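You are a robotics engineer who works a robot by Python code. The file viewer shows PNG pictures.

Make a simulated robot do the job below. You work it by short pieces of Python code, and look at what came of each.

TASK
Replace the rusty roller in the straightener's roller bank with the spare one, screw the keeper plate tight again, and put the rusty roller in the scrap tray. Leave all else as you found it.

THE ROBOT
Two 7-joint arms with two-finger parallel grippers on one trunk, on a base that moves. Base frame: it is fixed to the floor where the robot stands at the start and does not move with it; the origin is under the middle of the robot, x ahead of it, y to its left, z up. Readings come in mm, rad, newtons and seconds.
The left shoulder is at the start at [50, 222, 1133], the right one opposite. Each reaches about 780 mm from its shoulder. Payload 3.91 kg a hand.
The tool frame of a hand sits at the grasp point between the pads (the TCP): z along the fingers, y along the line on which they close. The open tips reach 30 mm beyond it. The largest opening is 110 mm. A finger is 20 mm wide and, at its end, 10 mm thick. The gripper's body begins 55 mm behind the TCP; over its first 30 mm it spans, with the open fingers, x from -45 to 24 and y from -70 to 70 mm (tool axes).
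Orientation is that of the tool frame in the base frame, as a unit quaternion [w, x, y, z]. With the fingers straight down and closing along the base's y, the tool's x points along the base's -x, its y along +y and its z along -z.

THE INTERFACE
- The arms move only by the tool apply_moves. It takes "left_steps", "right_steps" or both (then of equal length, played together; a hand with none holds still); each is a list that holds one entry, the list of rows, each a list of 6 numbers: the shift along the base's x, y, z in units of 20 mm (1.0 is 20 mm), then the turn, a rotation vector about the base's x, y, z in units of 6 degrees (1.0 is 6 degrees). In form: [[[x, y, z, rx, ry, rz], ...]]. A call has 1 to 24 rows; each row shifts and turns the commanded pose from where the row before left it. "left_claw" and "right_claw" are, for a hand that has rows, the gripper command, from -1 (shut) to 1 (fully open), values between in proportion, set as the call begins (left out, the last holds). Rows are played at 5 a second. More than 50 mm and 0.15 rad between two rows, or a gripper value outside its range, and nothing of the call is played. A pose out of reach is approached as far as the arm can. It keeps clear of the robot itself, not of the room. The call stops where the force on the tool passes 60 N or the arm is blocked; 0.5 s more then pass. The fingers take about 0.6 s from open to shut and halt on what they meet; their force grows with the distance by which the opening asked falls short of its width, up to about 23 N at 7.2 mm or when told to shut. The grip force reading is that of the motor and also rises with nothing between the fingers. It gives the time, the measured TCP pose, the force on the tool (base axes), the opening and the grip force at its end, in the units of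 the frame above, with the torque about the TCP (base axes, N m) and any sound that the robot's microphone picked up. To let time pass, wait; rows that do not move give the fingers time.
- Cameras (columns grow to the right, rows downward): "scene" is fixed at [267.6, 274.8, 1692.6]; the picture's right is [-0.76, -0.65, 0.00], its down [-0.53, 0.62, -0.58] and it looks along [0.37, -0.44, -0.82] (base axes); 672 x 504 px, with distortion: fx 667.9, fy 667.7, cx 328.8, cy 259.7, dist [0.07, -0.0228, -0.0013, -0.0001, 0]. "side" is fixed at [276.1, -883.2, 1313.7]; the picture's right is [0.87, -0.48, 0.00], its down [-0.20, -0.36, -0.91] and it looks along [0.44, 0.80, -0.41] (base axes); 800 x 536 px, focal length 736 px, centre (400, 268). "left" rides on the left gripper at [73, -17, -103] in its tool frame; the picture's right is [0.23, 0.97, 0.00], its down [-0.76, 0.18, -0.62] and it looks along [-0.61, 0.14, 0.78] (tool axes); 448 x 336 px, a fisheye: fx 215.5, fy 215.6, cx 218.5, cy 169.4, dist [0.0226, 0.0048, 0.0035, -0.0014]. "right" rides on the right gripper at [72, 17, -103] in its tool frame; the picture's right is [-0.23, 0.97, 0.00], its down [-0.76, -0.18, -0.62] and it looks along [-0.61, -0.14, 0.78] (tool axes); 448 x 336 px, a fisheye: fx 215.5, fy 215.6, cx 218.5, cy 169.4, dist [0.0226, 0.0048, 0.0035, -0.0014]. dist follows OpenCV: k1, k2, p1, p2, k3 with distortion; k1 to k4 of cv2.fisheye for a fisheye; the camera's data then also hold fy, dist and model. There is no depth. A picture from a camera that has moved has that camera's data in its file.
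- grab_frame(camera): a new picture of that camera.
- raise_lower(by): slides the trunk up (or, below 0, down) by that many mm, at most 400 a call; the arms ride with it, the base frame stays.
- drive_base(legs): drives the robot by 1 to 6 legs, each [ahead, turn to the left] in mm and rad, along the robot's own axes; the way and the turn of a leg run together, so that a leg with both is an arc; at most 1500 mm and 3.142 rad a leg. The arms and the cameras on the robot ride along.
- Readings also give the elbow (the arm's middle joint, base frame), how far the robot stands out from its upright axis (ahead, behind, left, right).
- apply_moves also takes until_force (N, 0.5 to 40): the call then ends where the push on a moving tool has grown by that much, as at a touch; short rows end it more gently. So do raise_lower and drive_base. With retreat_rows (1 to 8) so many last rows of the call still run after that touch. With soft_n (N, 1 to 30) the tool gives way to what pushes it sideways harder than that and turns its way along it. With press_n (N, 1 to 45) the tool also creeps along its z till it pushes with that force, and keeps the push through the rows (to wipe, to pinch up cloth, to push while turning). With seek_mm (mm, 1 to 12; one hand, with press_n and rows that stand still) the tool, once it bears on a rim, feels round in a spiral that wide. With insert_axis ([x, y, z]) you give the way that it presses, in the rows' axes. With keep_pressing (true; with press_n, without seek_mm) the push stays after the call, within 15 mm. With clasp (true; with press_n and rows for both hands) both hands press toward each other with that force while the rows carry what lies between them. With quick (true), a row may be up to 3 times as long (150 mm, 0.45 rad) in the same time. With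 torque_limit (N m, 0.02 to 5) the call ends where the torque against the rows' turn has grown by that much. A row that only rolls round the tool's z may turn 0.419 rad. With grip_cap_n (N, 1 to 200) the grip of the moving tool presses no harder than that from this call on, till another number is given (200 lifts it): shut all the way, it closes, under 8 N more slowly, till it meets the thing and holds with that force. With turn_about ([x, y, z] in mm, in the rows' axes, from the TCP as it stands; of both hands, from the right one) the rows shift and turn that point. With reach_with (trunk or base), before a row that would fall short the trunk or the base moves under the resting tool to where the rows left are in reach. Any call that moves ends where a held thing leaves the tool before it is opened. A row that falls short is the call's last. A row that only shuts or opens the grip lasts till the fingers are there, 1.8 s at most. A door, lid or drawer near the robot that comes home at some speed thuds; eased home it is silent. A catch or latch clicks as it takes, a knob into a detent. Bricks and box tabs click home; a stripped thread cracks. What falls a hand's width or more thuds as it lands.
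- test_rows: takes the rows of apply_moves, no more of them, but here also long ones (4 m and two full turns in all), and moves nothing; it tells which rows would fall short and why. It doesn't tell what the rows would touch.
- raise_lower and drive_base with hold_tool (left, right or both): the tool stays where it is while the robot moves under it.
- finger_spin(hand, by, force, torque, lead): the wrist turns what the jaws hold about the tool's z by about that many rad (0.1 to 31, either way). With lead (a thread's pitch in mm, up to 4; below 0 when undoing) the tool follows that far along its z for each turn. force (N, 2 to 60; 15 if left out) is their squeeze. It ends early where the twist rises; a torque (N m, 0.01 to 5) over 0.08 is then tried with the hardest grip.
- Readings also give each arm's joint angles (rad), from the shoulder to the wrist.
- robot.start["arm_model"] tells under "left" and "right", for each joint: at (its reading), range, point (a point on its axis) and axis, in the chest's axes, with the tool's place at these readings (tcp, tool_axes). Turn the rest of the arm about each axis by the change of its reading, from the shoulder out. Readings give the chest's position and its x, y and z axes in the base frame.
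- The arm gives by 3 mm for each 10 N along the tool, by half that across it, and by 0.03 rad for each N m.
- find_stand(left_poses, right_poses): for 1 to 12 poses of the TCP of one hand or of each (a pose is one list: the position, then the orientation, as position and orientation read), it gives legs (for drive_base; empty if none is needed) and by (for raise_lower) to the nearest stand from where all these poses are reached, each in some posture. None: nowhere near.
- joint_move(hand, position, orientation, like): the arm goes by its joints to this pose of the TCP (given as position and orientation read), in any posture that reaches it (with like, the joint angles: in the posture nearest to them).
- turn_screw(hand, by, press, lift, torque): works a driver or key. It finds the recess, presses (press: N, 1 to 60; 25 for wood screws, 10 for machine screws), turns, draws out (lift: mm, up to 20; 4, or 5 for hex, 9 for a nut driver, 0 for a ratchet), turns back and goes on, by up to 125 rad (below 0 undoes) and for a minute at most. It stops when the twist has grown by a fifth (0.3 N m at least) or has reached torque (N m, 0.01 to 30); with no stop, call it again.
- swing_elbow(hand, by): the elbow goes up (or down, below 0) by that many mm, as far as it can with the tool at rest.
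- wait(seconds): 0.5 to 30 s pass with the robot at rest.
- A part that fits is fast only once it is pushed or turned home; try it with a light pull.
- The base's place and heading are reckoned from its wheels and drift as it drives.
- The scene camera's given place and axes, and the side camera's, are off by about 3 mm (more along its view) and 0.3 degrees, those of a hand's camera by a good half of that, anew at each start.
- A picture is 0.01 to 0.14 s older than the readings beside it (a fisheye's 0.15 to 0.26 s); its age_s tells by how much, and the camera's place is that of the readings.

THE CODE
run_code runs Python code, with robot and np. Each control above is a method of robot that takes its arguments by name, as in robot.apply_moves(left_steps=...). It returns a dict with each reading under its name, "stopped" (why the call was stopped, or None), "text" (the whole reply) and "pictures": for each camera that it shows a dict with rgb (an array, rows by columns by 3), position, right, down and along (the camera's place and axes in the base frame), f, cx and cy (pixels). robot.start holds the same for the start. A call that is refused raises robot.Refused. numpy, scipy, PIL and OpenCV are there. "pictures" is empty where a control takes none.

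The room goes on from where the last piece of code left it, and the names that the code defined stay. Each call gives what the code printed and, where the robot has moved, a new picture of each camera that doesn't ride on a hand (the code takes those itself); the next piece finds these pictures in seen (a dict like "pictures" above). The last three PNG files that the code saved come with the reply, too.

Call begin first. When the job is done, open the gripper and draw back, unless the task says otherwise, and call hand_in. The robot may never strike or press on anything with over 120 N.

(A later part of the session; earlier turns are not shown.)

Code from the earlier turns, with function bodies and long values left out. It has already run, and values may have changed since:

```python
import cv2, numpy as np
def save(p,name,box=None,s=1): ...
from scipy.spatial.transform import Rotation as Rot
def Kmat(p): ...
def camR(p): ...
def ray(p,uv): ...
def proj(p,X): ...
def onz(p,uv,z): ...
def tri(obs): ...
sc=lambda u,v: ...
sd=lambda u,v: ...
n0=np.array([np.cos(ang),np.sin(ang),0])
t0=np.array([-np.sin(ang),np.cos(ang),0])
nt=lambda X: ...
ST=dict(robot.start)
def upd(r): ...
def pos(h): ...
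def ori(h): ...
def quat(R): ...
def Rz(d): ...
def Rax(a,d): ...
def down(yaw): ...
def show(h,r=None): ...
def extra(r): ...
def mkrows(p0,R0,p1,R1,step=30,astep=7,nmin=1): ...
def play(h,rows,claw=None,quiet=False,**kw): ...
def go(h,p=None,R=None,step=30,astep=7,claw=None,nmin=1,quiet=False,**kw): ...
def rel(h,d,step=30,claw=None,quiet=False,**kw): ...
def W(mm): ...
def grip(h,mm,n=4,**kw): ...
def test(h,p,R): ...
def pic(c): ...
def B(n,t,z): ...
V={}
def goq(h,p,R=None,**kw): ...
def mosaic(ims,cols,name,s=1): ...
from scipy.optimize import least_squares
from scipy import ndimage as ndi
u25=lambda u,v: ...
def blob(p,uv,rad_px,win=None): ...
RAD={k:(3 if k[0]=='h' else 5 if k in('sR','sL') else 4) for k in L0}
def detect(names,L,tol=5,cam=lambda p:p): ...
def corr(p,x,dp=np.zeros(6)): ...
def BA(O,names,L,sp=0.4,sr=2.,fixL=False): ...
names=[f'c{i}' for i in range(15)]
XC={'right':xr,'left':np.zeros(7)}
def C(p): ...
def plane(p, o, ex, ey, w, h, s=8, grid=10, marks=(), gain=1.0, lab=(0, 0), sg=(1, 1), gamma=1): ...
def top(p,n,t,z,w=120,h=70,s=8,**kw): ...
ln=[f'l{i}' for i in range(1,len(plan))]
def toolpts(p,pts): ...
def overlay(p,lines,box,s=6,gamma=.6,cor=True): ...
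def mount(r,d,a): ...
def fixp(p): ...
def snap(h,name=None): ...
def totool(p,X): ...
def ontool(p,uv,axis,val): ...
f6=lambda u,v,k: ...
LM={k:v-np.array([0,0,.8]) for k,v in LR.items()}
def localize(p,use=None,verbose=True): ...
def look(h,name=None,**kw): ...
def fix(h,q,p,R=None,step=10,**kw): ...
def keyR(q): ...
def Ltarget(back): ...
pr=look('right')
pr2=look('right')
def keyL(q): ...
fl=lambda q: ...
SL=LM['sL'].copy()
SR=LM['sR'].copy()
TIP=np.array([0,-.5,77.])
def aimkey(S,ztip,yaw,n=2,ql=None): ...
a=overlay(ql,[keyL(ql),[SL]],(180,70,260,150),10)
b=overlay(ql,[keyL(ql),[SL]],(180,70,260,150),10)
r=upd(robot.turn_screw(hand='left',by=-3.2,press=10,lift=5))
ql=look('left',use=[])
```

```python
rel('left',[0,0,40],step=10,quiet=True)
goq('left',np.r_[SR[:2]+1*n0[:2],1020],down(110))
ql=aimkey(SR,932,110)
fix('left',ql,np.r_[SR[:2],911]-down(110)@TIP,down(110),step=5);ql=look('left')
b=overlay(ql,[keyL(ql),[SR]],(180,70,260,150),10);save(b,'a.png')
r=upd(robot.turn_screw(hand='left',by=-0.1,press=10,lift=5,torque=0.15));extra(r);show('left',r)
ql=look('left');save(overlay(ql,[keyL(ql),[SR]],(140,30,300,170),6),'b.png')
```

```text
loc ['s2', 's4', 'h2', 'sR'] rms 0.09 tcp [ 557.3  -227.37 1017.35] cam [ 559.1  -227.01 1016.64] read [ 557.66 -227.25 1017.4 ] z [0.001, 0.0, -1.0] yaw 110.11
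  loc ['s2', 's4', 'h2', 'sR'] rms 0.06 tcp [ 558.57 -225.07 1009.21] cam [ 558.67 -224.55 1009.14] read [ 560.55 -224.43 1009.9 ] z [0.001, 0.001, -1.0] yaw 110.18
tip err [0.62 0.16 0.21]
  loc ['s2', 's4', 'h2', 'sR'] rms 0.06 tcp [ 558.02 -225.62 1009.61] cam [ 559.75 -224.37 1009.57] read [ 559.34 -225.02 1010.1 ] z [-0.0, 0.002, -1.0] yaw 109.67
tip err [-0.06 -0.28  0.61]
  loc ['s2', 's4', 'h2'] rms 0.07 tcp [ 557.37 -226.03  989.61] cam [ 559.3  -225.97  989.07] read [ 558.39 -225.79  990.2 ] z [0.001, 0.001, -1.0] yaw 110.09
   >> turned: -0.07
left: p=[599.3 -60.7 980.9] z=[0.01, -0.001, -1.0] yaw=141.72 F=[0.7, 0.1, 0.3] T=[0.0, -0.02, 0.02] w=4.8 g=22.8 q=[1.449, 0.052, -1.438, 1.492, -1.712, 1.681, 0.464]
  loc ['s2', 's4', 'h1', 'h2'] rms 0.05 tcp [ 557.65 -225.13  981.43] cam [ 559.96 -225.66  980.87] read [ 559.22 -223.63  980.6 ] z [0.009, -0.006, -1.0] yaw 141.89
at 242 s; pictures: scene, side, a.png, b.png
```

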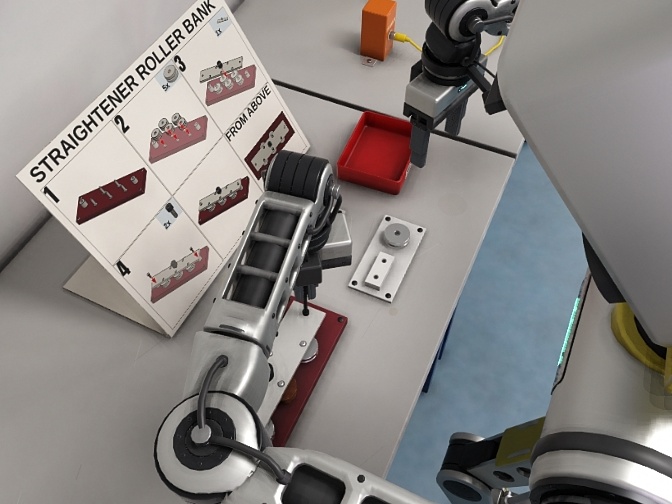

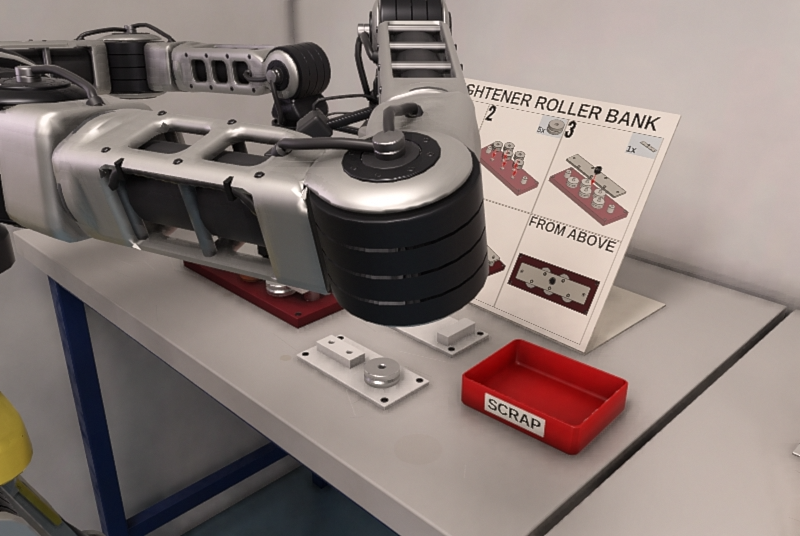

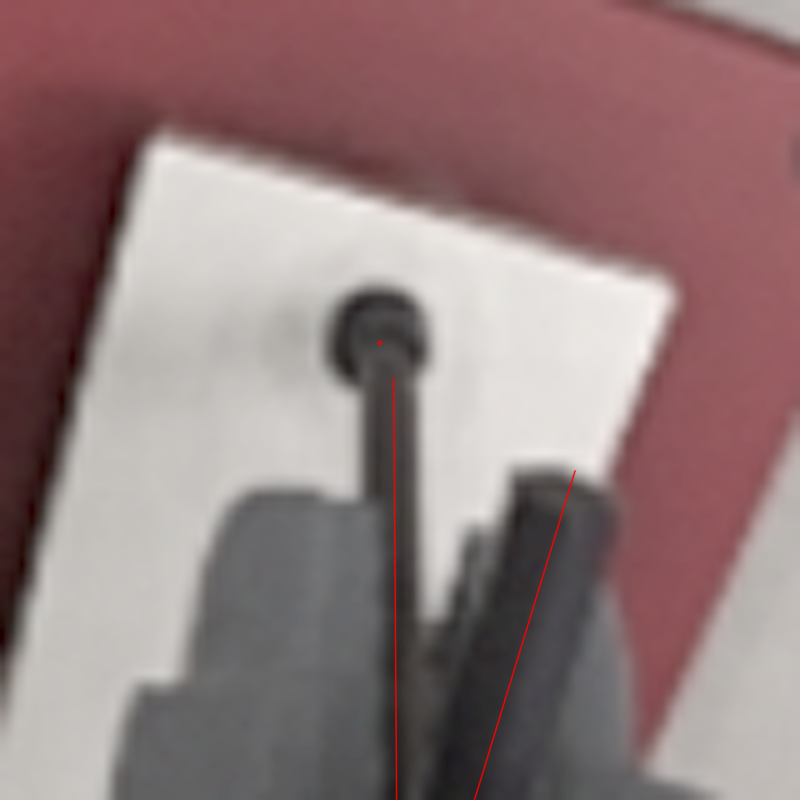

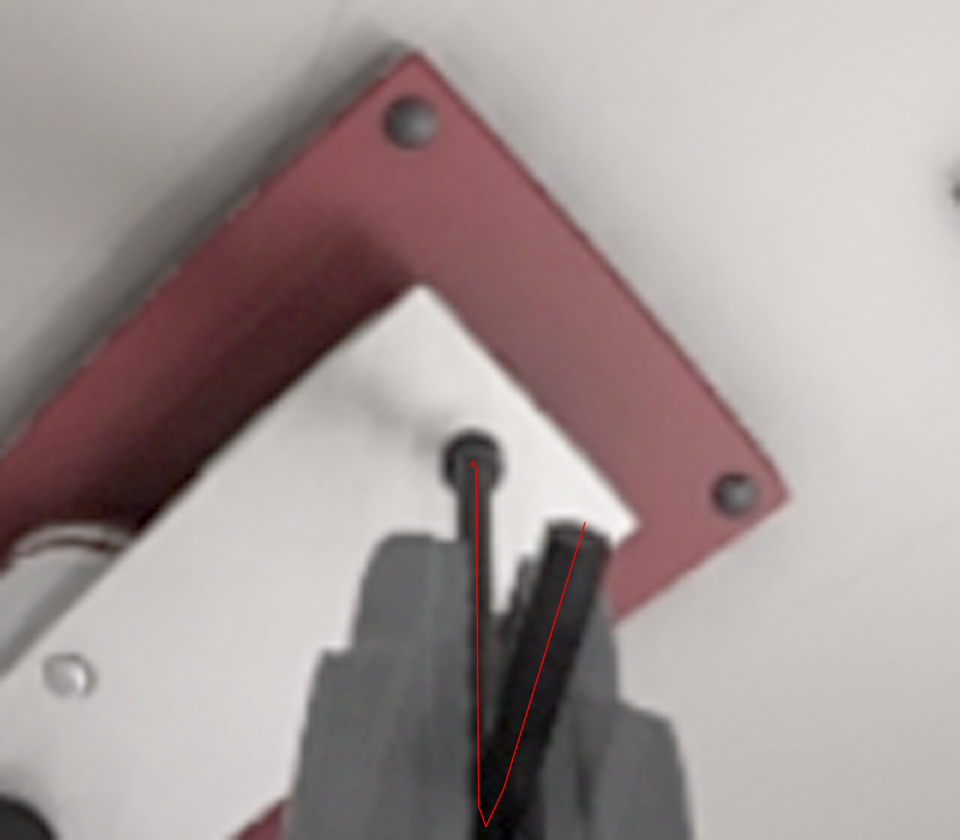

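```python
r=play('left',[[0.]*6]*4,press_n=8)
def tz(h='left'): return ST[h+'_ft_torque'][2]
def yawof(h): R=ori(h);return np.degrees(np.arctan2(-R[0,1],R[1,1]))
for i in range(14):
    r=play('left',[[0,0,0,0,0,2.5/6],[0.]*6,[0.]*6],quiet=True)
    print(i,'yaw %.1f'%yawof('left'),'z',pos('left')[2],ST['left_ft_force'],ST['left_ft_torque'],ST['left_width'],ST['left_grasp_force'])
    if abs(tz())>2 or ST['left_width']>8: break
```

```text
>> left joints allow a turn about the tool's z of: [3.491, -2.618]
left: p=[599.6 -61.7 980.8] z=[0.012, 0.004, -1.0] yaw=141.94 F=[-1.0, 0.3, 8.8] T=[0.04, 0.06, 0.0] w=4.8 g=22.9 q=[1.496, 0.054, -1.497, 1.489, -1.662, 1.63, 0.471]
0 yaw 144.4 z 980.8 [-1.1, 0.4, 6.7] [0.02, 0.04, 0.01] 4.8 22.9
1 yaw 146.9 z 980.8 [-0.3, 0.0, 6.8] [0.03, 0.09, 0.01] 4.8 23.7
2 yaw 149.4 z 980.8 [-0.1, 1.0, 8.0] [0.01, 0.05, 0.03] 4.8 23.0
3 yaw 151.9 z 980.8 [-0.1, 1.0, 7.9] [0.03, 0.03, -0.02] 4.8 22.5
4 yaw 154.3 z 980.8 [-0.6, 1.0, 8.1] [0.05, 0.03, -0.05] 4.8 22.2
5 yaw 156.8 z 980.8 [-1.1, 1.0, 8.7] [0.06, 0.1, -0.02] 4.8 22.7
6 yaw 159.4 z 980.8 [-0.1, 0.8, 8.8] [0.03, 0.05, 0.0] 4.8 22.8
7 yaw 161.8 z 980.8 [-0.6, 0.1, 8.3] [0.07, 0.05, 0.0] 4.8 23.4
8 yaw 164.4 z 980.8 [-0.2, 1.0, 7.6] [0.09, 0.03, 0.01] 4.8 22.9
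9 yaw 166.9 z 980.9 [0.0, 1.1, 6.0] [0.01, 0.04, -0.01] 4.8 22.8
10 yaw 169.4 z 980.9 [-1.8, -0.4, 6.0] [-0.01, 0.11, 0.0] 4.8 22.8
11 yaw 171.9 z 980.9 [0.4, -0.3, 8.2] [0.03, 0.04, 0.06] 4.8 23.0
12 yaw 174.3 z 980.9 [0.3, -0.6, 6.7] [-0.07, 0.06, -0.02] 4.8 22.6
13 yaw 176.8 z 980.9 [-0.1, 0.2, 8.1] [0.0, 0.01, 0.02] 4.8 22.9
at 252 s; pictures: scene, side
```

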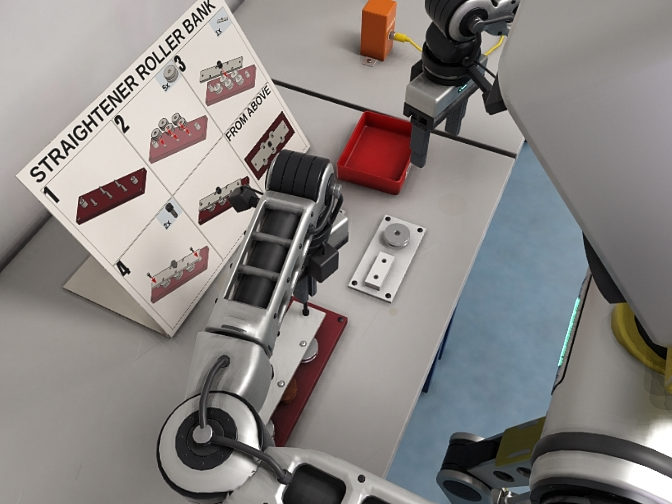

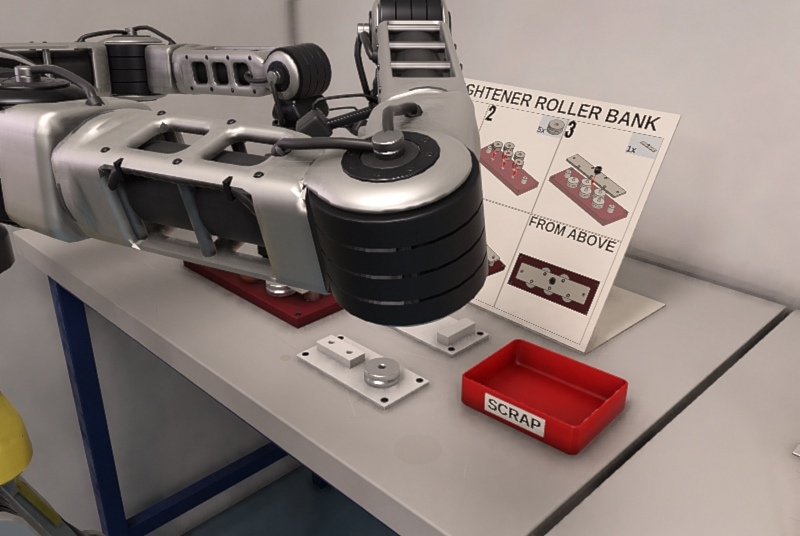

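```python
for i in range(24):
    r=play('left',[[0,0,0,0,0,-5/6],[0.]*6,[0.]*6],quiet=True)
    print(i,'yaw %.1f'%yawof('left'),'z',pos('left')[2],ST['left_ft_force'],ST['left_ft_torque'],ST['left_width'],ST['left_grasp_force'])
    if abs(tz())>.2 or ST['left_width']>6: break
ql=look('left');save(overlay(ql,[],(180,70,260,150),10),'b.png')
```

```text
0 yaw 172.0 z 980.9 [0.2, 1.4, 7.8] [0.03, -0.01, -0.02] 4.8 23.1
1 yaw 167.0 z 980.8 [-0.2, 1.0, 7.8] [0.06, 0.02, 0.0] 4.8 23.4
2 yaw 161.9 z 980.7 [0.2, -0.3, 7.1] [-0.01, -0.01, 0.02] 4.8 23.3
3 yaw 157.0 z 980.7 [0.4, 0.0, 8.0] [-0.05, -0.06, 0.0] 4.8 22.9
4 yaw 151.9 z 980.7 [0.3, 0.4, 7.3] [-0.06, -0.04, 0.0] 4.8 22.8
5 yaw 147.0 z 980.7 [-0.4, 0.2, 7.9] [0.02, 0.01, 0.03] 4.8 23.3
6 yaw 142.2 z 979.7 [-0.6, 0.3, 7.5] [0.03, 0.05, 0.01] 4.8 22.6
7 yaw 137.0 z 979.6 [-0.4, -0.1, 7.7] [0.07, 0.02, 0.04] 4.8 23.5
8 yaw 132.1 z 979.6 [-0.7, 0.2, 8.3] [0.06, 0.05, 0.01] 4.8 23.1
9 yaw 127.0 z 979.6 [-0.9, -0.2, 5.9] [0.0, 0.0, -0.01] 4.8 23.2
10 yaw 122.3 z 979.6 [-0.5, 0.1, 5.5] [0.02, 0.01, 0.04] 4.8 22.7
11 yaw 117.2 z 979.6 [-0.1, 0.3, 5.4] [-0.01, 0.05, 0.01] 4.8 23.4
12 yaw 112.2 z 980.4 [-0.4, 0.6, 5.5] [0.04, 0.05, 0.05] 4.8 22.9
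13 yaw 106.8 z 980.4 [-0.4, -0.2, 6.0] [0.02, 0.07, 0.08] 4.8 22.7
14 yaw 102.2 z 980.4 [-0.7, 0.7, 8.4] [0.04, 0.07, 0.06] 4.8 22.8
15 yaw 97.0 z 980.4 [0.2, 0.4, 7.9] [0.11, 0.08, 0.06] 4.8 22.9
16 yaw 92.4 z 980.4 [-0.6, 0.0, 5.3] [0.01, 0.09, 0.07] 4.8 22.6
17 yaw 87.2 z 980.4 [-1.7, 0.7, 5.7] [-0.01, 0.1, 0.14] 4.8 23.3
18 yaw 82.1 z 979.4 [-1.1, -0.1, 5.9] [0.01, 0.14, 0.07] 4.8 23.4
19 yaw 77.7 z 979.4 [0.0, 0.2, 5.9] [0.08, 0.08, 0.11] 4.8 22.9
20 yaw 72.3 z 979.4 [-0.7, -0.3, 5.8] [-0.01, 0.11, 0.13] 4.8 23.6
21 yaw 67.4 z 979.3 [-0.1, 1.2, 8.1] [0.13, 0.09, 0.18] 4.8 22.7
22 yaw 62.4 z 979.3 [1.6, -0.9, 8.2] [0.06, -0.01, 0.16] 4.7 23.1
23 yaw 57.5 z 979.3 [1.1, -1.0, 7.2] [0.02, 0.09, 0.18] 4.7 23.1
  loc ['k2', 'k4'] rms 0.07 tcp [ 557.66 -224.36  978.77] cam [ 558.35 -223.71  978.78] read [ 558.46 -224.46  980.5 ] z [0.001, -0.013, -1.0] yaw 57.51
at 270 s; pictures: scene, side, b.png
```

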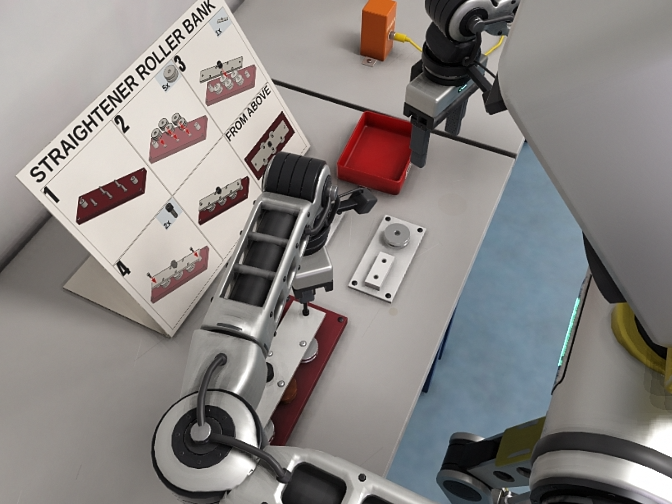

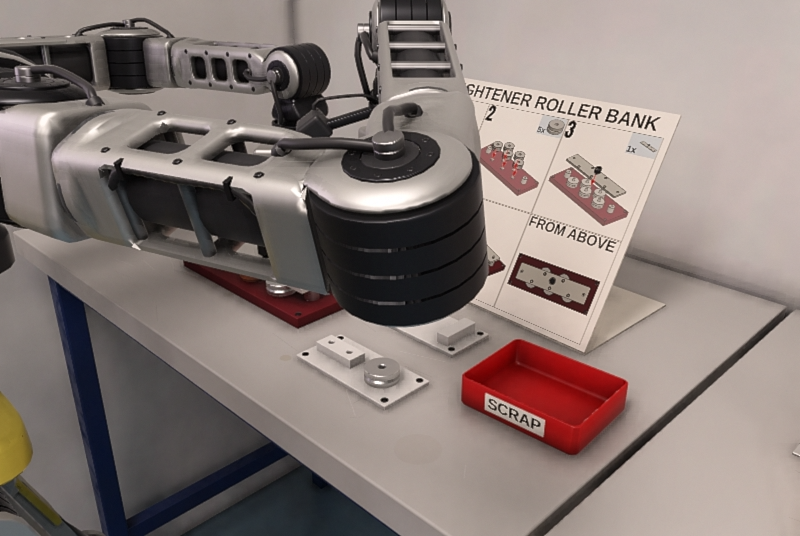

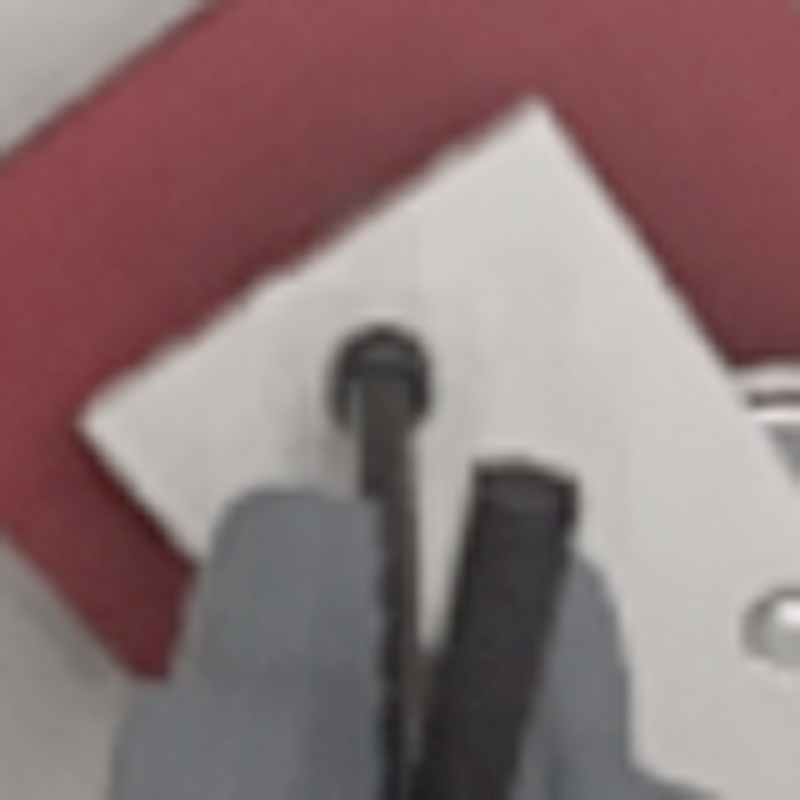

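```python
for i in range(14):
    r=play('left',[[0,0,0,0,0,5/6]]*3+[[0.]*6,[0.]*6],quiet=True)
    print(i,'yaw %.1f'%yawof('left'),'z',pos('left')[2],ST['left_ft_force'],ST['left_ft_torque'],ST['left_width'])
r=rel('left',[0,0,12],step=2,quiet=True);show('left')
r=rel('left',[0,0,40],step=10,quiet=True)
goq('left',B(520,-50,1050),down(180));goq('left',B(450,200,1080),down(90));show('left')
ql=look('left');save(overlay(ql,[keyL(ql)],(140,30,300,170),6),'b.png')
```

```text
0 yaw 71.9 z 980.5 [0.6, -0.1, 4.5] [-0.12, -0.03, -0.05] 4.4
1 yaw 86.6 z 979.5 [2.8, 0.1, 7.1] [-0.06, -0.07, -0.13] 4.6
2 yaw 101.7 z 979.5 [3.1, -0.2, 5.8] [0.02, -0.08, -0.08] 4.6
3 yaw 116.7 z 979.5 [1.9, 0.8, 4.5] [0.03, -0.04, -0.07] 4.5
4 yaw 132.0 z 979.5 [0.9, -0.7, 5.9] [-0.02, -0.05, -0.01] 4.5
5 yaw 146.8 z 979.5 [0.6, 0.9, 5.2] [0.08, -0.01, 0.0] 4.5
6 yaw 161.8 z 979.6 [0.9, -0.9, 8.5] [-0.03, 0.0, -0.03] 4.5
7 yaw 177.1 z 979.6 [1.2, -0.8, 7.3] [-0.05, -0.07, -0.03] 4.5
8 yaw -167.9 z 979.7 [1.6, 0.2, 8.5] [-0.06, -0.14, 0.0] 4.5
9 yaw -153.1 z 979.7 [1.1, -0.4, 4.9] [-0.12, -0.05, -0.01] 4.5
10 yaw -138.1 z 979.7 [1.4, -0.6, 7.6] [-0.04, -0.04, -0.03] 4.5
11 yaw -123.2 z 979.8 [1.5, -1.1, 6.8] [-0.09, -0.1, -0.01] 4.5
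12 yaw -108.2 z 979.8 [1.2, -0.8, 6.8] [-0.12, -0.04, -0.04] 4.5
13 yaw -93.0 z 979.8 [0.8, -1.4, 8.2] [-0.08, -0.06, 0.01] 4.5
left: p=[596.5 -60.6 988.4] z=[-0.001, 0.016, -1.0] yaw=-92.92 F=[0.3, -0.5, -0.3] T=[-0.01, -0.01, 0.02] w=4.5 g=23.3 q=[1.447, 0.038, -1.421, 1.48, -1.712, 1.717, 2.649]
left: p=[ 378.9  317.4 1081.5] z=[-0.004, 0.001, -1.0] yaw=90.00 F=[0.0, -0.2, -0.5] T=[0.01, 0.0, -0.02] w=4.5 g=22.9 q=[1.513, 1.522, -1.148, 2.166, -1.36, 1.876, -1.187]
  loc [] rms 0.00 tcp [ 452.37  200.1  1078.26] cam [ 452.37  200.1  1078.26] read [ 451.62  200.67 1081.3 ] z [-0.006, 0.001, -1.0] yaw 89.95
at 296 s; pictures: scene, side, b.png
```

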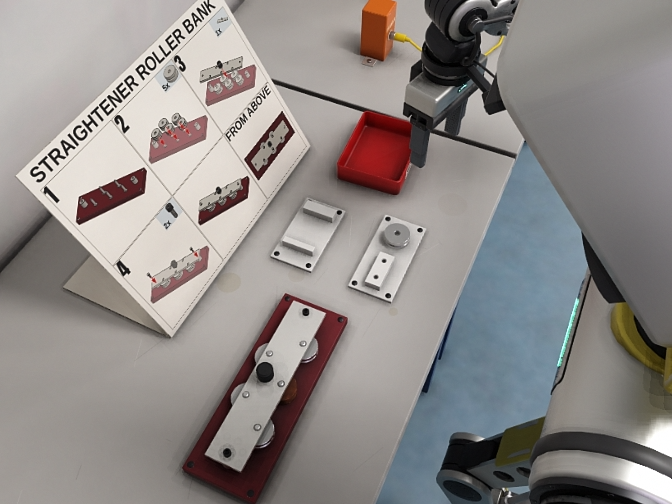

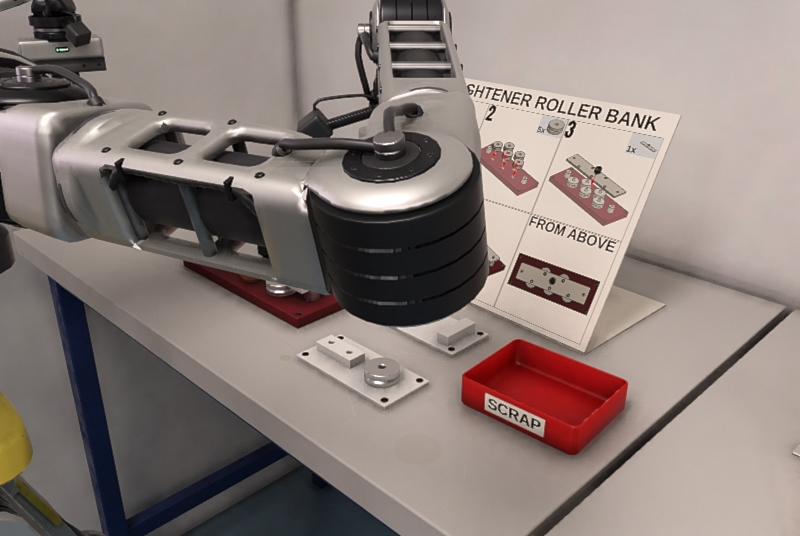

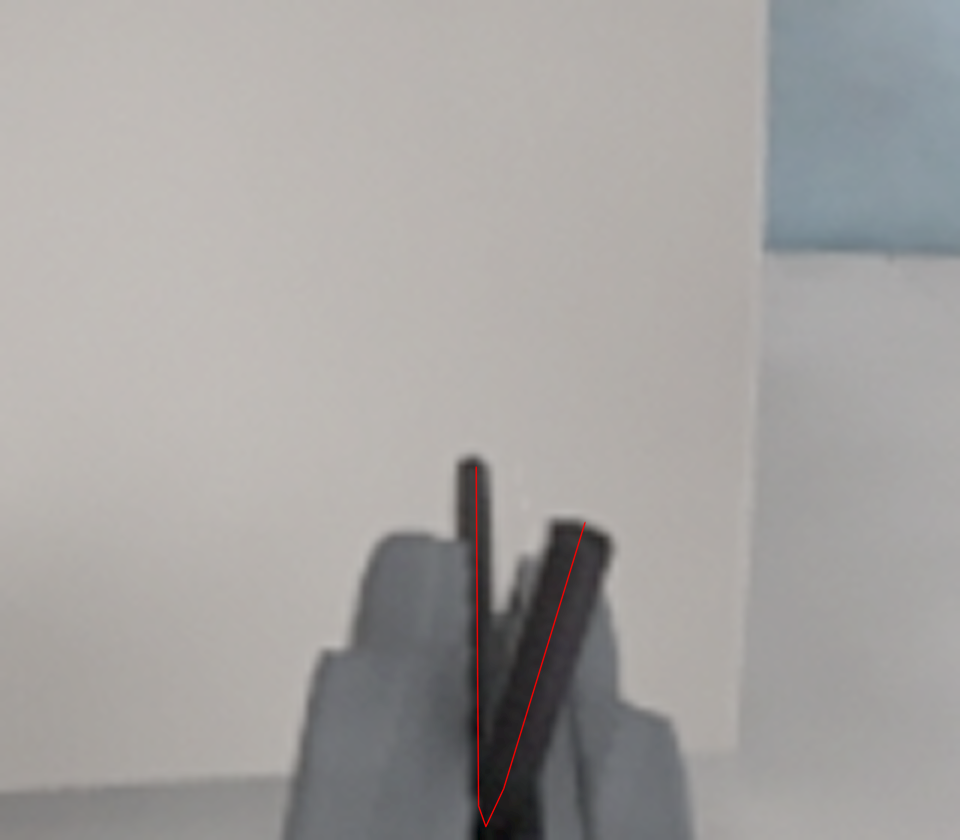

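```python
def blobR(p,uv,rad_px):
    a=p['rgb'].astype(float);g=(a[...,0]-a[...,1])/(a[...,0]+a[...,1]+20)
    win=int(rad_px*1.5+3);u,v=int(round(uv[0])),int(round(uv[1]))
    if u-win<0 or v-win<0 or u+win>=g.shape[1] or v+win>=g.shape[0]: return None
    s=4;c=cv2.resize(g[v-win:v+win+1,u-win:u+win+1],None,fx=s,fy=s,interpolation=cv2.INTER_CUBIC)
    hi=np.percentile(c,75);lo=np.percentile(c,2)
    if hi<.2 or hi-lo<.15: return None
    m=ndi.binary_fill_holes(c<lo+.45*(hi-lo));lab,nn=ndi.label(m);best=None
    for i in range(1,nn+1):
        yy,xx=np.nonzero(lab==i)
        if yy.min()==0 or xx.min()==0 or yy.max()==c.shape[0]-1 or xx.max()==c.shape[1]-1: continue
        ar=len(yy)/s/s
        if not .35<ar/(np.pi*rad_px**2)<1.8: continue
        q=np.array([(xx.mean()+.5)/s-.5+u-win,(yy.mean()+.5)/s-.5+v-win]);d=np.linalg.norm(q-uv)
        if best is None or d<best[0]: best=(d,q,ar)
    return best
LV={k:localize(V[k],verbose=False) for k in names+ln}
G={'b1':B(516,-249,874.5),'b2':B(600,-249,874.5),'b3':B(516,15,874.5),'b4':B(600,15,874.5)}
for it in range(2):
  for k,X in G.items():
    ob=[]
    for nm,q in LV.items():
        d=np.linalg.norm(X-q['position'])
        if d>280: continue
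        b=blobR(q,proj(q,X)[0],4*q['f']/d)
        if b and b[0]<4: ob.append((q,b[1]))
    if len(ob)>2:
        G[k],e=tri(ob)
        if it: print(k,nt(G[k]),e)
    else: print(k,len(ob))
```

```text
b1 [ 516.11 -249.71  875.36] [0.06 0.34 0.22 0.06 0.06 0.26 0.08 0.14 0.24 0.31 0.16 0.26 0.15 0.01 0.19 0.06]
b2 [ 600.35 -249.22  875.85] [0.07 0.12 0.16 0.29 0.03 0.39 0.4  0.16 0.1 ]
b3 [515.46  14.72 875.47] [0.05 0.1  0.32 0.09 0.19 0.23 0.31 0.38 0.14]
b4 [599.73  15.04 874.98] [0.53 0.32 0.24 0.27 0.34 0.58 0.22 0.05]
at 296 s; pictures: none, as the robot has not moved
```

```python
for k in G: LM[k]=np.r_[G[k][:2],875.4];RAD[k]=4
LM.pop('sR');LM.pop('sL')
_blob=blob
def localize(p,use=None,verbose=True):
    h=p['hand'];q=corr(p,XC[h]);ob=[]
    for k,X in LM.items():
        if use is not None and k not in use: continue
        d=np.linalg.norm(X-q['position'])
        if d>330: continue
        b=(blobR if k[0]=='b' else blob)(q,proj(q,X)[0],RAD[k]*q['f']/d)
        if b and b[0]<4.5: ob.append((k,b[1]))
    dp=np.zeros(6);rms=0
    if ob:
        X=np.array([LM[k] for k,_ in ob]);U=np.array([u for _,u in ob]);sg=np.array([[.3 if k[0]=='b' else .2] for k,_ in ob])
        f=lambda v:np.r_[((proj(corr(p,XC[h],v),X)-U)/sg).ravel(),(v[:3]-OFF[h])/.7,v[3:]/1.5]
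        s=least_squares(f,dp,loss='soft_l1',f_scale=2);dp=s.x;rms=np.sqrt((f(dp)[:-6]**2).mean())*.2
    else: dp[:3]=OFF[h]
    q=corr(p,XC[h],dp);q['tcp']=p['tcp']+dp[:3];q['R']=Rot.from_rotvec(dp[3:]/1000).as_matrix()@p['R'];q.pop('hand');q['h']=h
    if verbose: print('  loc',[k for k,_ in ob],'rms %.2f'%rms,'tcp',nt(q['tcp']),'cam',nt(p['tcp']),'read',nt(p['tcp_read']),'z',np.round(nt(q['R'][:,2]),3).tolist(),'yaw %.2f'%np.degrees(np.arctan2(-q['R'][0,1],q['R'][1,1])))
    return q
OFF={'right':np.zeros(3),'left':-1.2*n0-.4*t0}
YB=16.14;nb=Rz(YB)[:,0];tb=Rz(YB)[:,1];Bc=B(557.95,-117.2,0)
def BK(a,b,z): return Bc+a*nb+b*tb+np.array([0,0,z])
SL=BK(0,108,902.7);SR=BK(.1,-108,902.7)
def aim(h,P_,R,tol=.4,n=4,step=10,q=None,off=np.zeros(3),ztol=1.5):
    q=q or look(h,verbose=False)
    for i in range(n):
        fix(h,q,P_-R@off,R,step=step);q=look(h,verbose=False)
        e=toolpts(q,[off])[0]-P_;ea=np.degrees(Rot.from_matrix(q['R']@R.T).as_rotvec())
        print('   aim err',nt(e),nt(ea))
        if np.linalg.norm(e[:2])<tol and abs(e[2])<ztol and np.linalg.norm(ea)<.5: break
    return q
goq('right',np.r_[SR[:2],990],down(-60),claw=W(20))
q=aim('right',np.r_[SR[:2],945],down(-60));q=look('right')
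a=overlay(q,[[SR]],(170,70,270,170),8)
r=rel('right',[0,0,-10],step=3,quiet=True,until_force=3)
r=rel('right',[0,0,-9],step=.7,until_force=2.5)
q=look('right');mosaic([a,overlay(q,[[SR]],(170,70,270,170),8)],2,'a.png')
```

```text
aim err [ 1.53  1.45 -0.33] [ 0.01 -0.    0.11]
   aim err [-0.2  -0.98 -0.9 ] [ 0.03 -0.06  0.13]
   aim err [-0.53  0.69  0.83] [-0.04 -0.11  0.12]
   aim err [0.99 0.12 0.64] [-0.08  0.29 -0.12]
  loc ['s2', 'b1'] rms 0.02 tcp [ 559.29 -224.99  945.67] cam [ 559.64 -225.38  945.81] read [ 560.04 -225.12  946.3 ] z [-0.005, -0.001, -1.0] yaw -60.11
   >> right joints allow a turn about the tool's z of: [3.665, -2.443] | stopped in row 9 (right hand): the force on the tool changed by as much as was asked; the commanded pose now lies on the row's line, as far along as the tool got
right: p=[599.8 -61.9 932.1] z=[-0.0, -0.004, -1.0] yaw=-60.00 F=[0.3, -0.4, 0.0] T=[0.01, 0.0, 0.01] w=20.2 g=0.1 q=[1.349, 0.461, -1.485, 1.787, -1.765, 1.602, -0.487] STOPPED: stopped in row 9 (right hand): the force on the tool changed by as much as was asked; the commanded pose now lies on the row's line, as far along as the tool got
  loc ['s2', 'b1'] rms 0.08 tcp [ 559.04 -224.85  931.58] cam [ 558.8  -224.95  932.04] read [ 559.59 -224.89  932.1 ] z [-0.005, -0.003, -1.0] yaw -60.19
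at 308 s; pictures: scene, side, a.png
```

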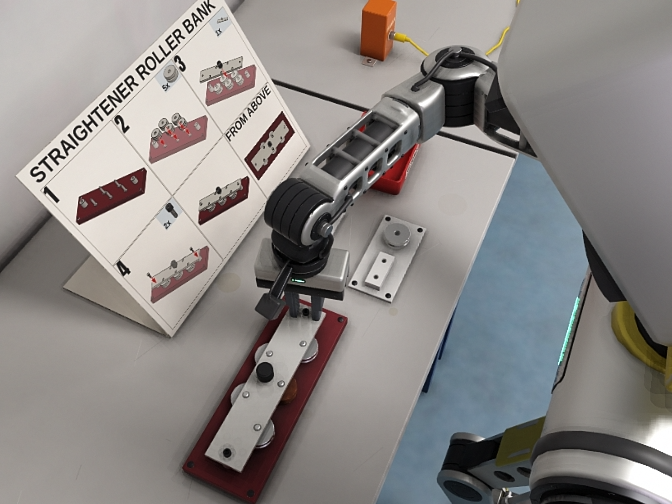

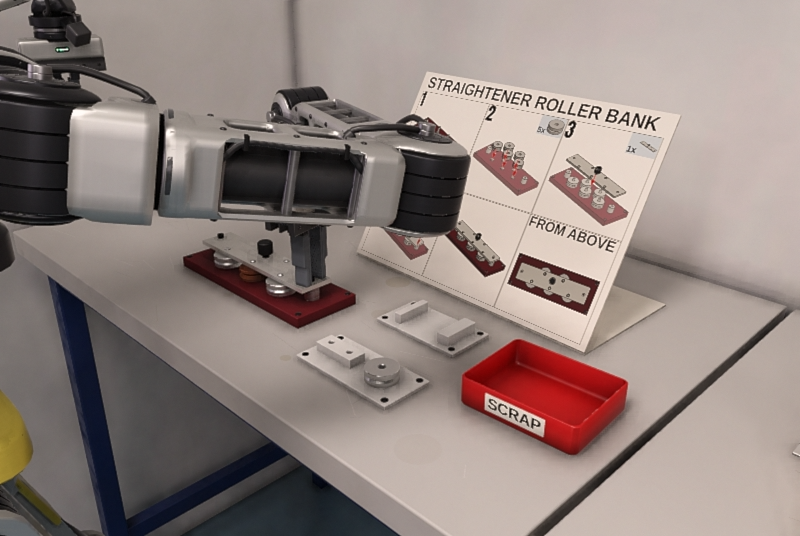

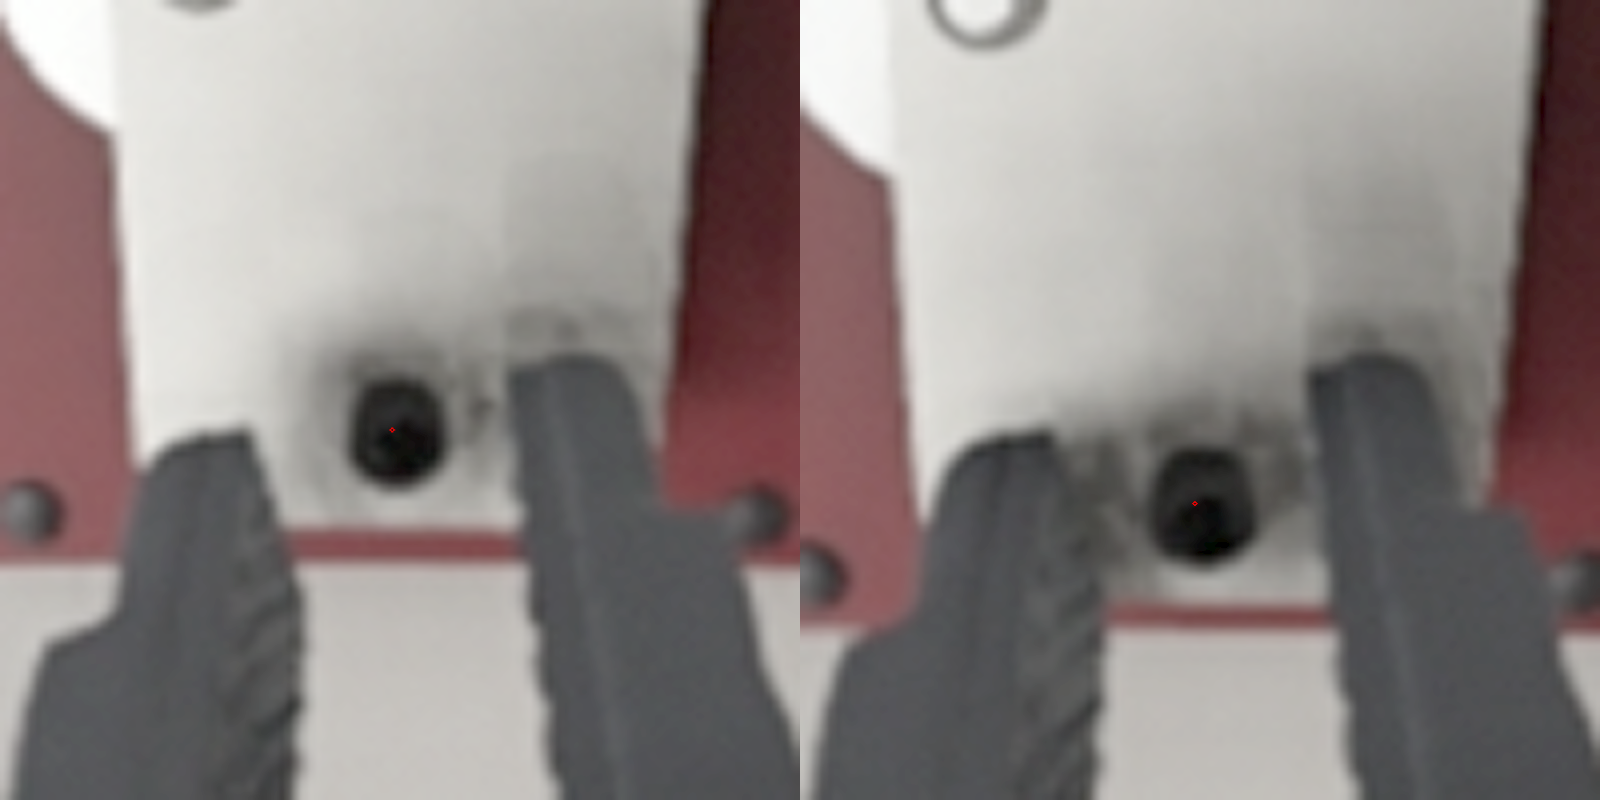

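```python
def head(q,S,zc=None):
    d=np.linalg.norm(S-q['position']);b=blob(q,proj(q,S)[0],5.2*q['f']/d,win=11)
    if b is None: print('no head');return None
    X=onz(q,b[1],S[2] if zc is None else zc);print('  head',nt(X),'in tool',totool(q,X),'area',b[2]);return X
head(q,SR+[0,0,.4])
for i in range(5):
    play('right',[[0,0,-.5/20,0,0,0],[0.]*6,[0.]*6,[0.]*6],quiet=True);F_=ST['right_ft_force'];q=look('right',verbose=False);print(nt(q['tcp']),nt(pos('right')),F_,ST['right_ft_force'])
    if ST['right_ft_force'][2]>2.2: break
head(q,SR+[0,0,.4])
```

```text
head [ 558.94 -225.18  903.1 ] in tool [-0.25 -0.01 28.48] area 159.6875
[ 559.05 -224.73  931.58] [ 559.52 -224.76  932.1 ] [-0.5, -0.1, 0.5] [0.8, 0.8, -0.1]
[ 559.08 -224.73  931.61] [ 559.62 -224.79  932.  ] [0.1, 0.5, -0.2] [-0.7, -1.0, 2.3]
  head [ 558.98 -225.19  903.1 ] in tool [-0.38 -0.08 28.51] area 156.9375
at 311 s; pictures: scene, side
```

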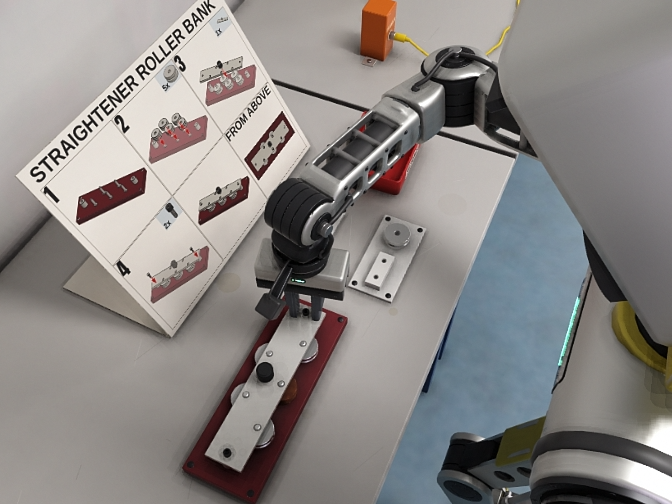

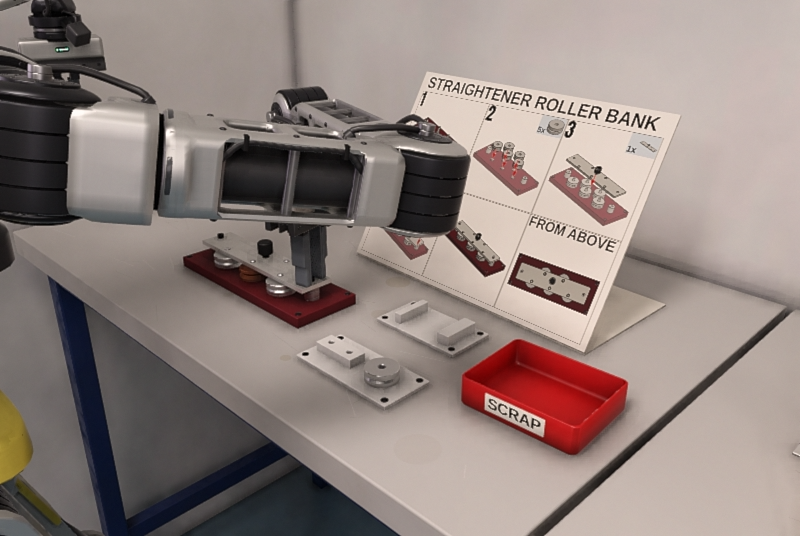

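```python
play('right',[[0,0,1.3/20,0,0,0],[0.]*6,[0.]*6],quiet=True);q=look('right');print(ST['right_ft_force'])
r=upd(robot.finger_spin(hand='right',by=-19,lead=-1.0,force=15));extra(r);show('right',r)
q=look('right');save(overlay(q,[[SR]],(170,70,270,170),8),'a.png');save(pic('side'),'b.png',(260,220,380,330),7)
```

```text
loc ['s2', 'b1'] rms 0.06 tcp [ 558.71 -225.25  932.17] cam [ 558.31 -225.09  932.04] read [ 559.11 -225.48  931.6 ] z [-0.002, -0.002, -1.0] yaw -60.21
[-0.7, 0.6, -0.6]
   >> fingers rolled: -17.802 | strokes: 7
right: p=[600.9 -61.5 935.6] z=[0.002, 0.008, -1.0] yaw=60.41 F=[0.0, 0.2, 1.1] T=[-0.04, 0.05, -0.03] w=16.7 g=0.0 q=[1.419, 0.475, -1.552, 1.799, -1.716, 1.543, -2.578]
  loc ['s4', 'k2', 'k4', 'b1', 'b2'] rms 0.06 tcp [ 558.39 -225.29  936.53] cam [ 558.52 -224.29  936.81] read [ 560.66 -224.78  935.6 ] z [0.003, 0.008, -1.0] yaw 60.49
at 380 s; pictures: scene, side, a.png, b.png
```

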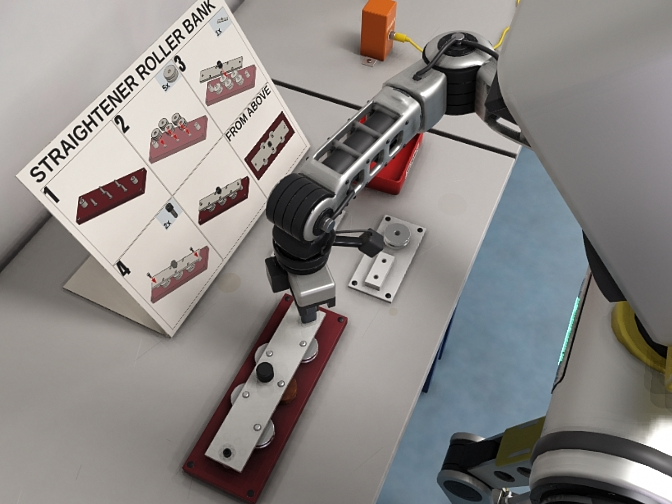

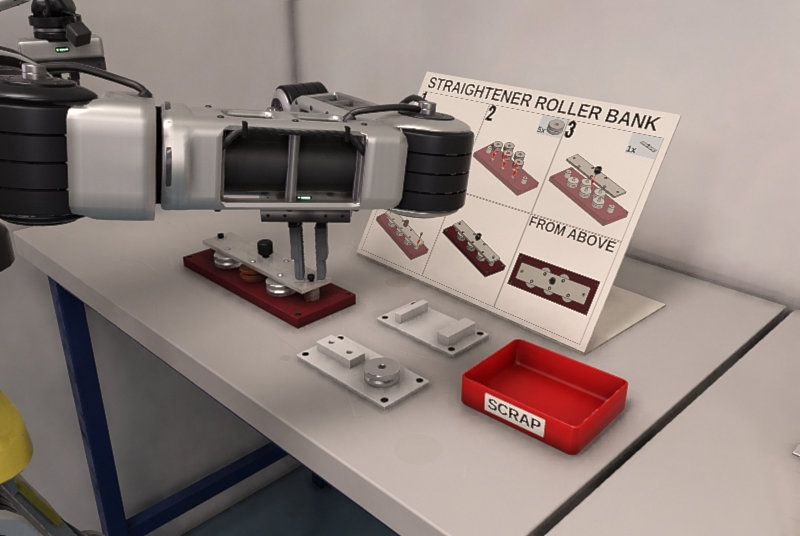

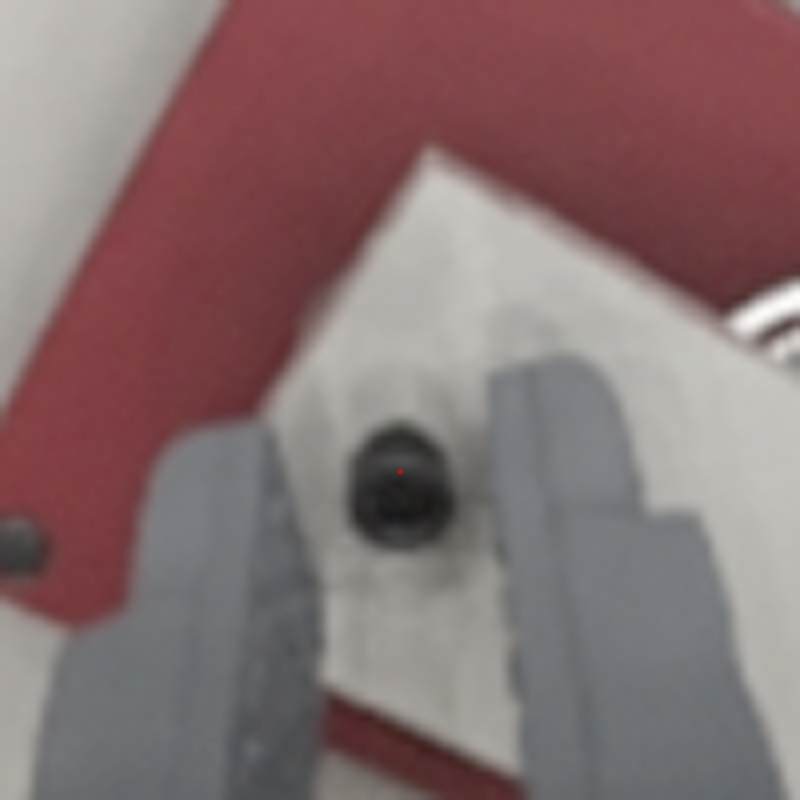

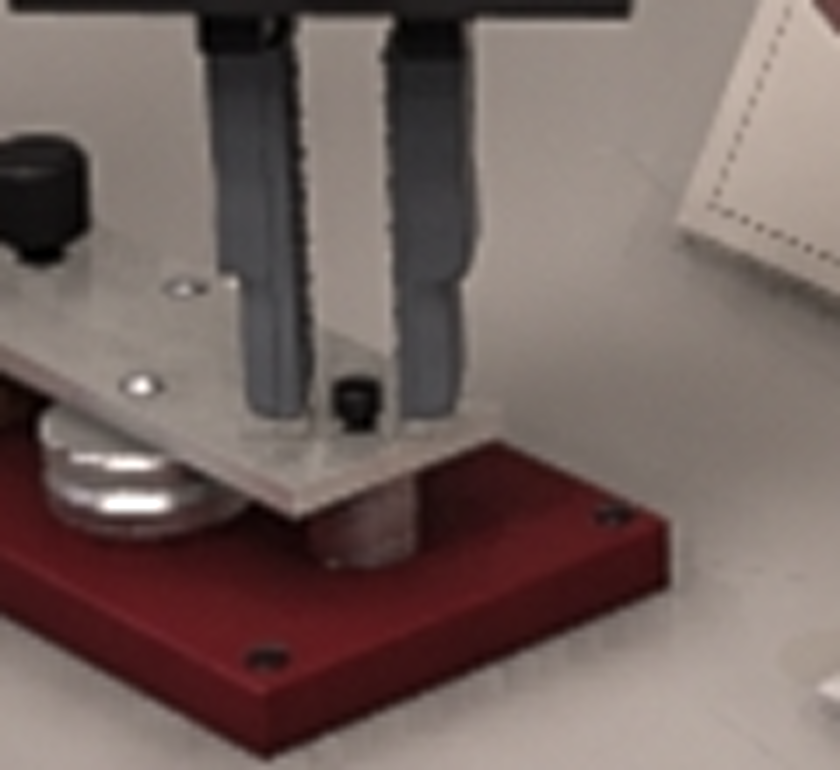

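```python
import datetime;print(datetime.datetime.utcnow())
def headz(q,S):
    d=np.linalg.norm(S-q['position']);b=blob(q,proj(q,S+[0,0,3])[0],5.2*q['f']/d,win=13)
    o,dd=ray(q,b[1]);s=((S-o)[:2]@dd[:2])/(dd[:2]@dd[:2]);X=o+s*dd;print('  head on axis',nt(X),b[2]);return X
headz(q,SR)
save(plane(q,np.r_[SR[:2],906],q['R'][:,1],q['R'][:,0]*-1,30,30,25,grid=2),'b.png')
fix('right',q,np.r_[SR[:2],933.8],down(60));q=look('right')
r=upd(robot.finger_spin(hand='right',by=-25,lead=-0.8,force=15));extra(r);show('right',r)
q=look('right');save(overlay(q,[[SR]],(170,70,270,170),8),'a.png');save(pic('side'),'c.png',(260,220,380,330),7)
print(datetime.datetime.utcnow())
```

```text
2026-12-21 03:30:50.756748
  head on axis [ 558.17 -224.99  906.47] 176.0625
  loc ['s4', 'k2', 'k4', 'b1', 'b2'] rms 0.06 tcp [ 558.52 -224.98  934.43] cam [ 558.08 -224.12  934.19] read [ 559.86 -226.11  935.2 ] z [-0.001, -0.004, -1.0] yaw 59.89
   >> fingers rolled: -12.566 | strokes: 5 | stopped: it has come off its thread and is still held
right: p=[601.1 -62.7 942.7] z=[-0.008, 0.005, -1.0] yaw=60.83 F=[0.3, 0.1, 0.1] T=[0.02, -0.02, -0.01] w=8.7 g=16.2 q=[1.422, 0.471, -1.536, 1.792, -1.7, 1.564, -2.592] STOPPED: it has come off its thread and is still held
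  loc ['s4', 'k2', 'k4', 'b1', 'b2'] rms 0.09 tcp [ 558.9  -225.26  942.01] cam [ 559.6  -224.85  941.99] read [ 560.52 -225.99  942.6 ] z [-0.006, 0.004, -1.0] yaw 60.77
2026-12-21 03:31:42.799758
at 430 s; pictures: scene, side, b.png, a.png, c.png
```

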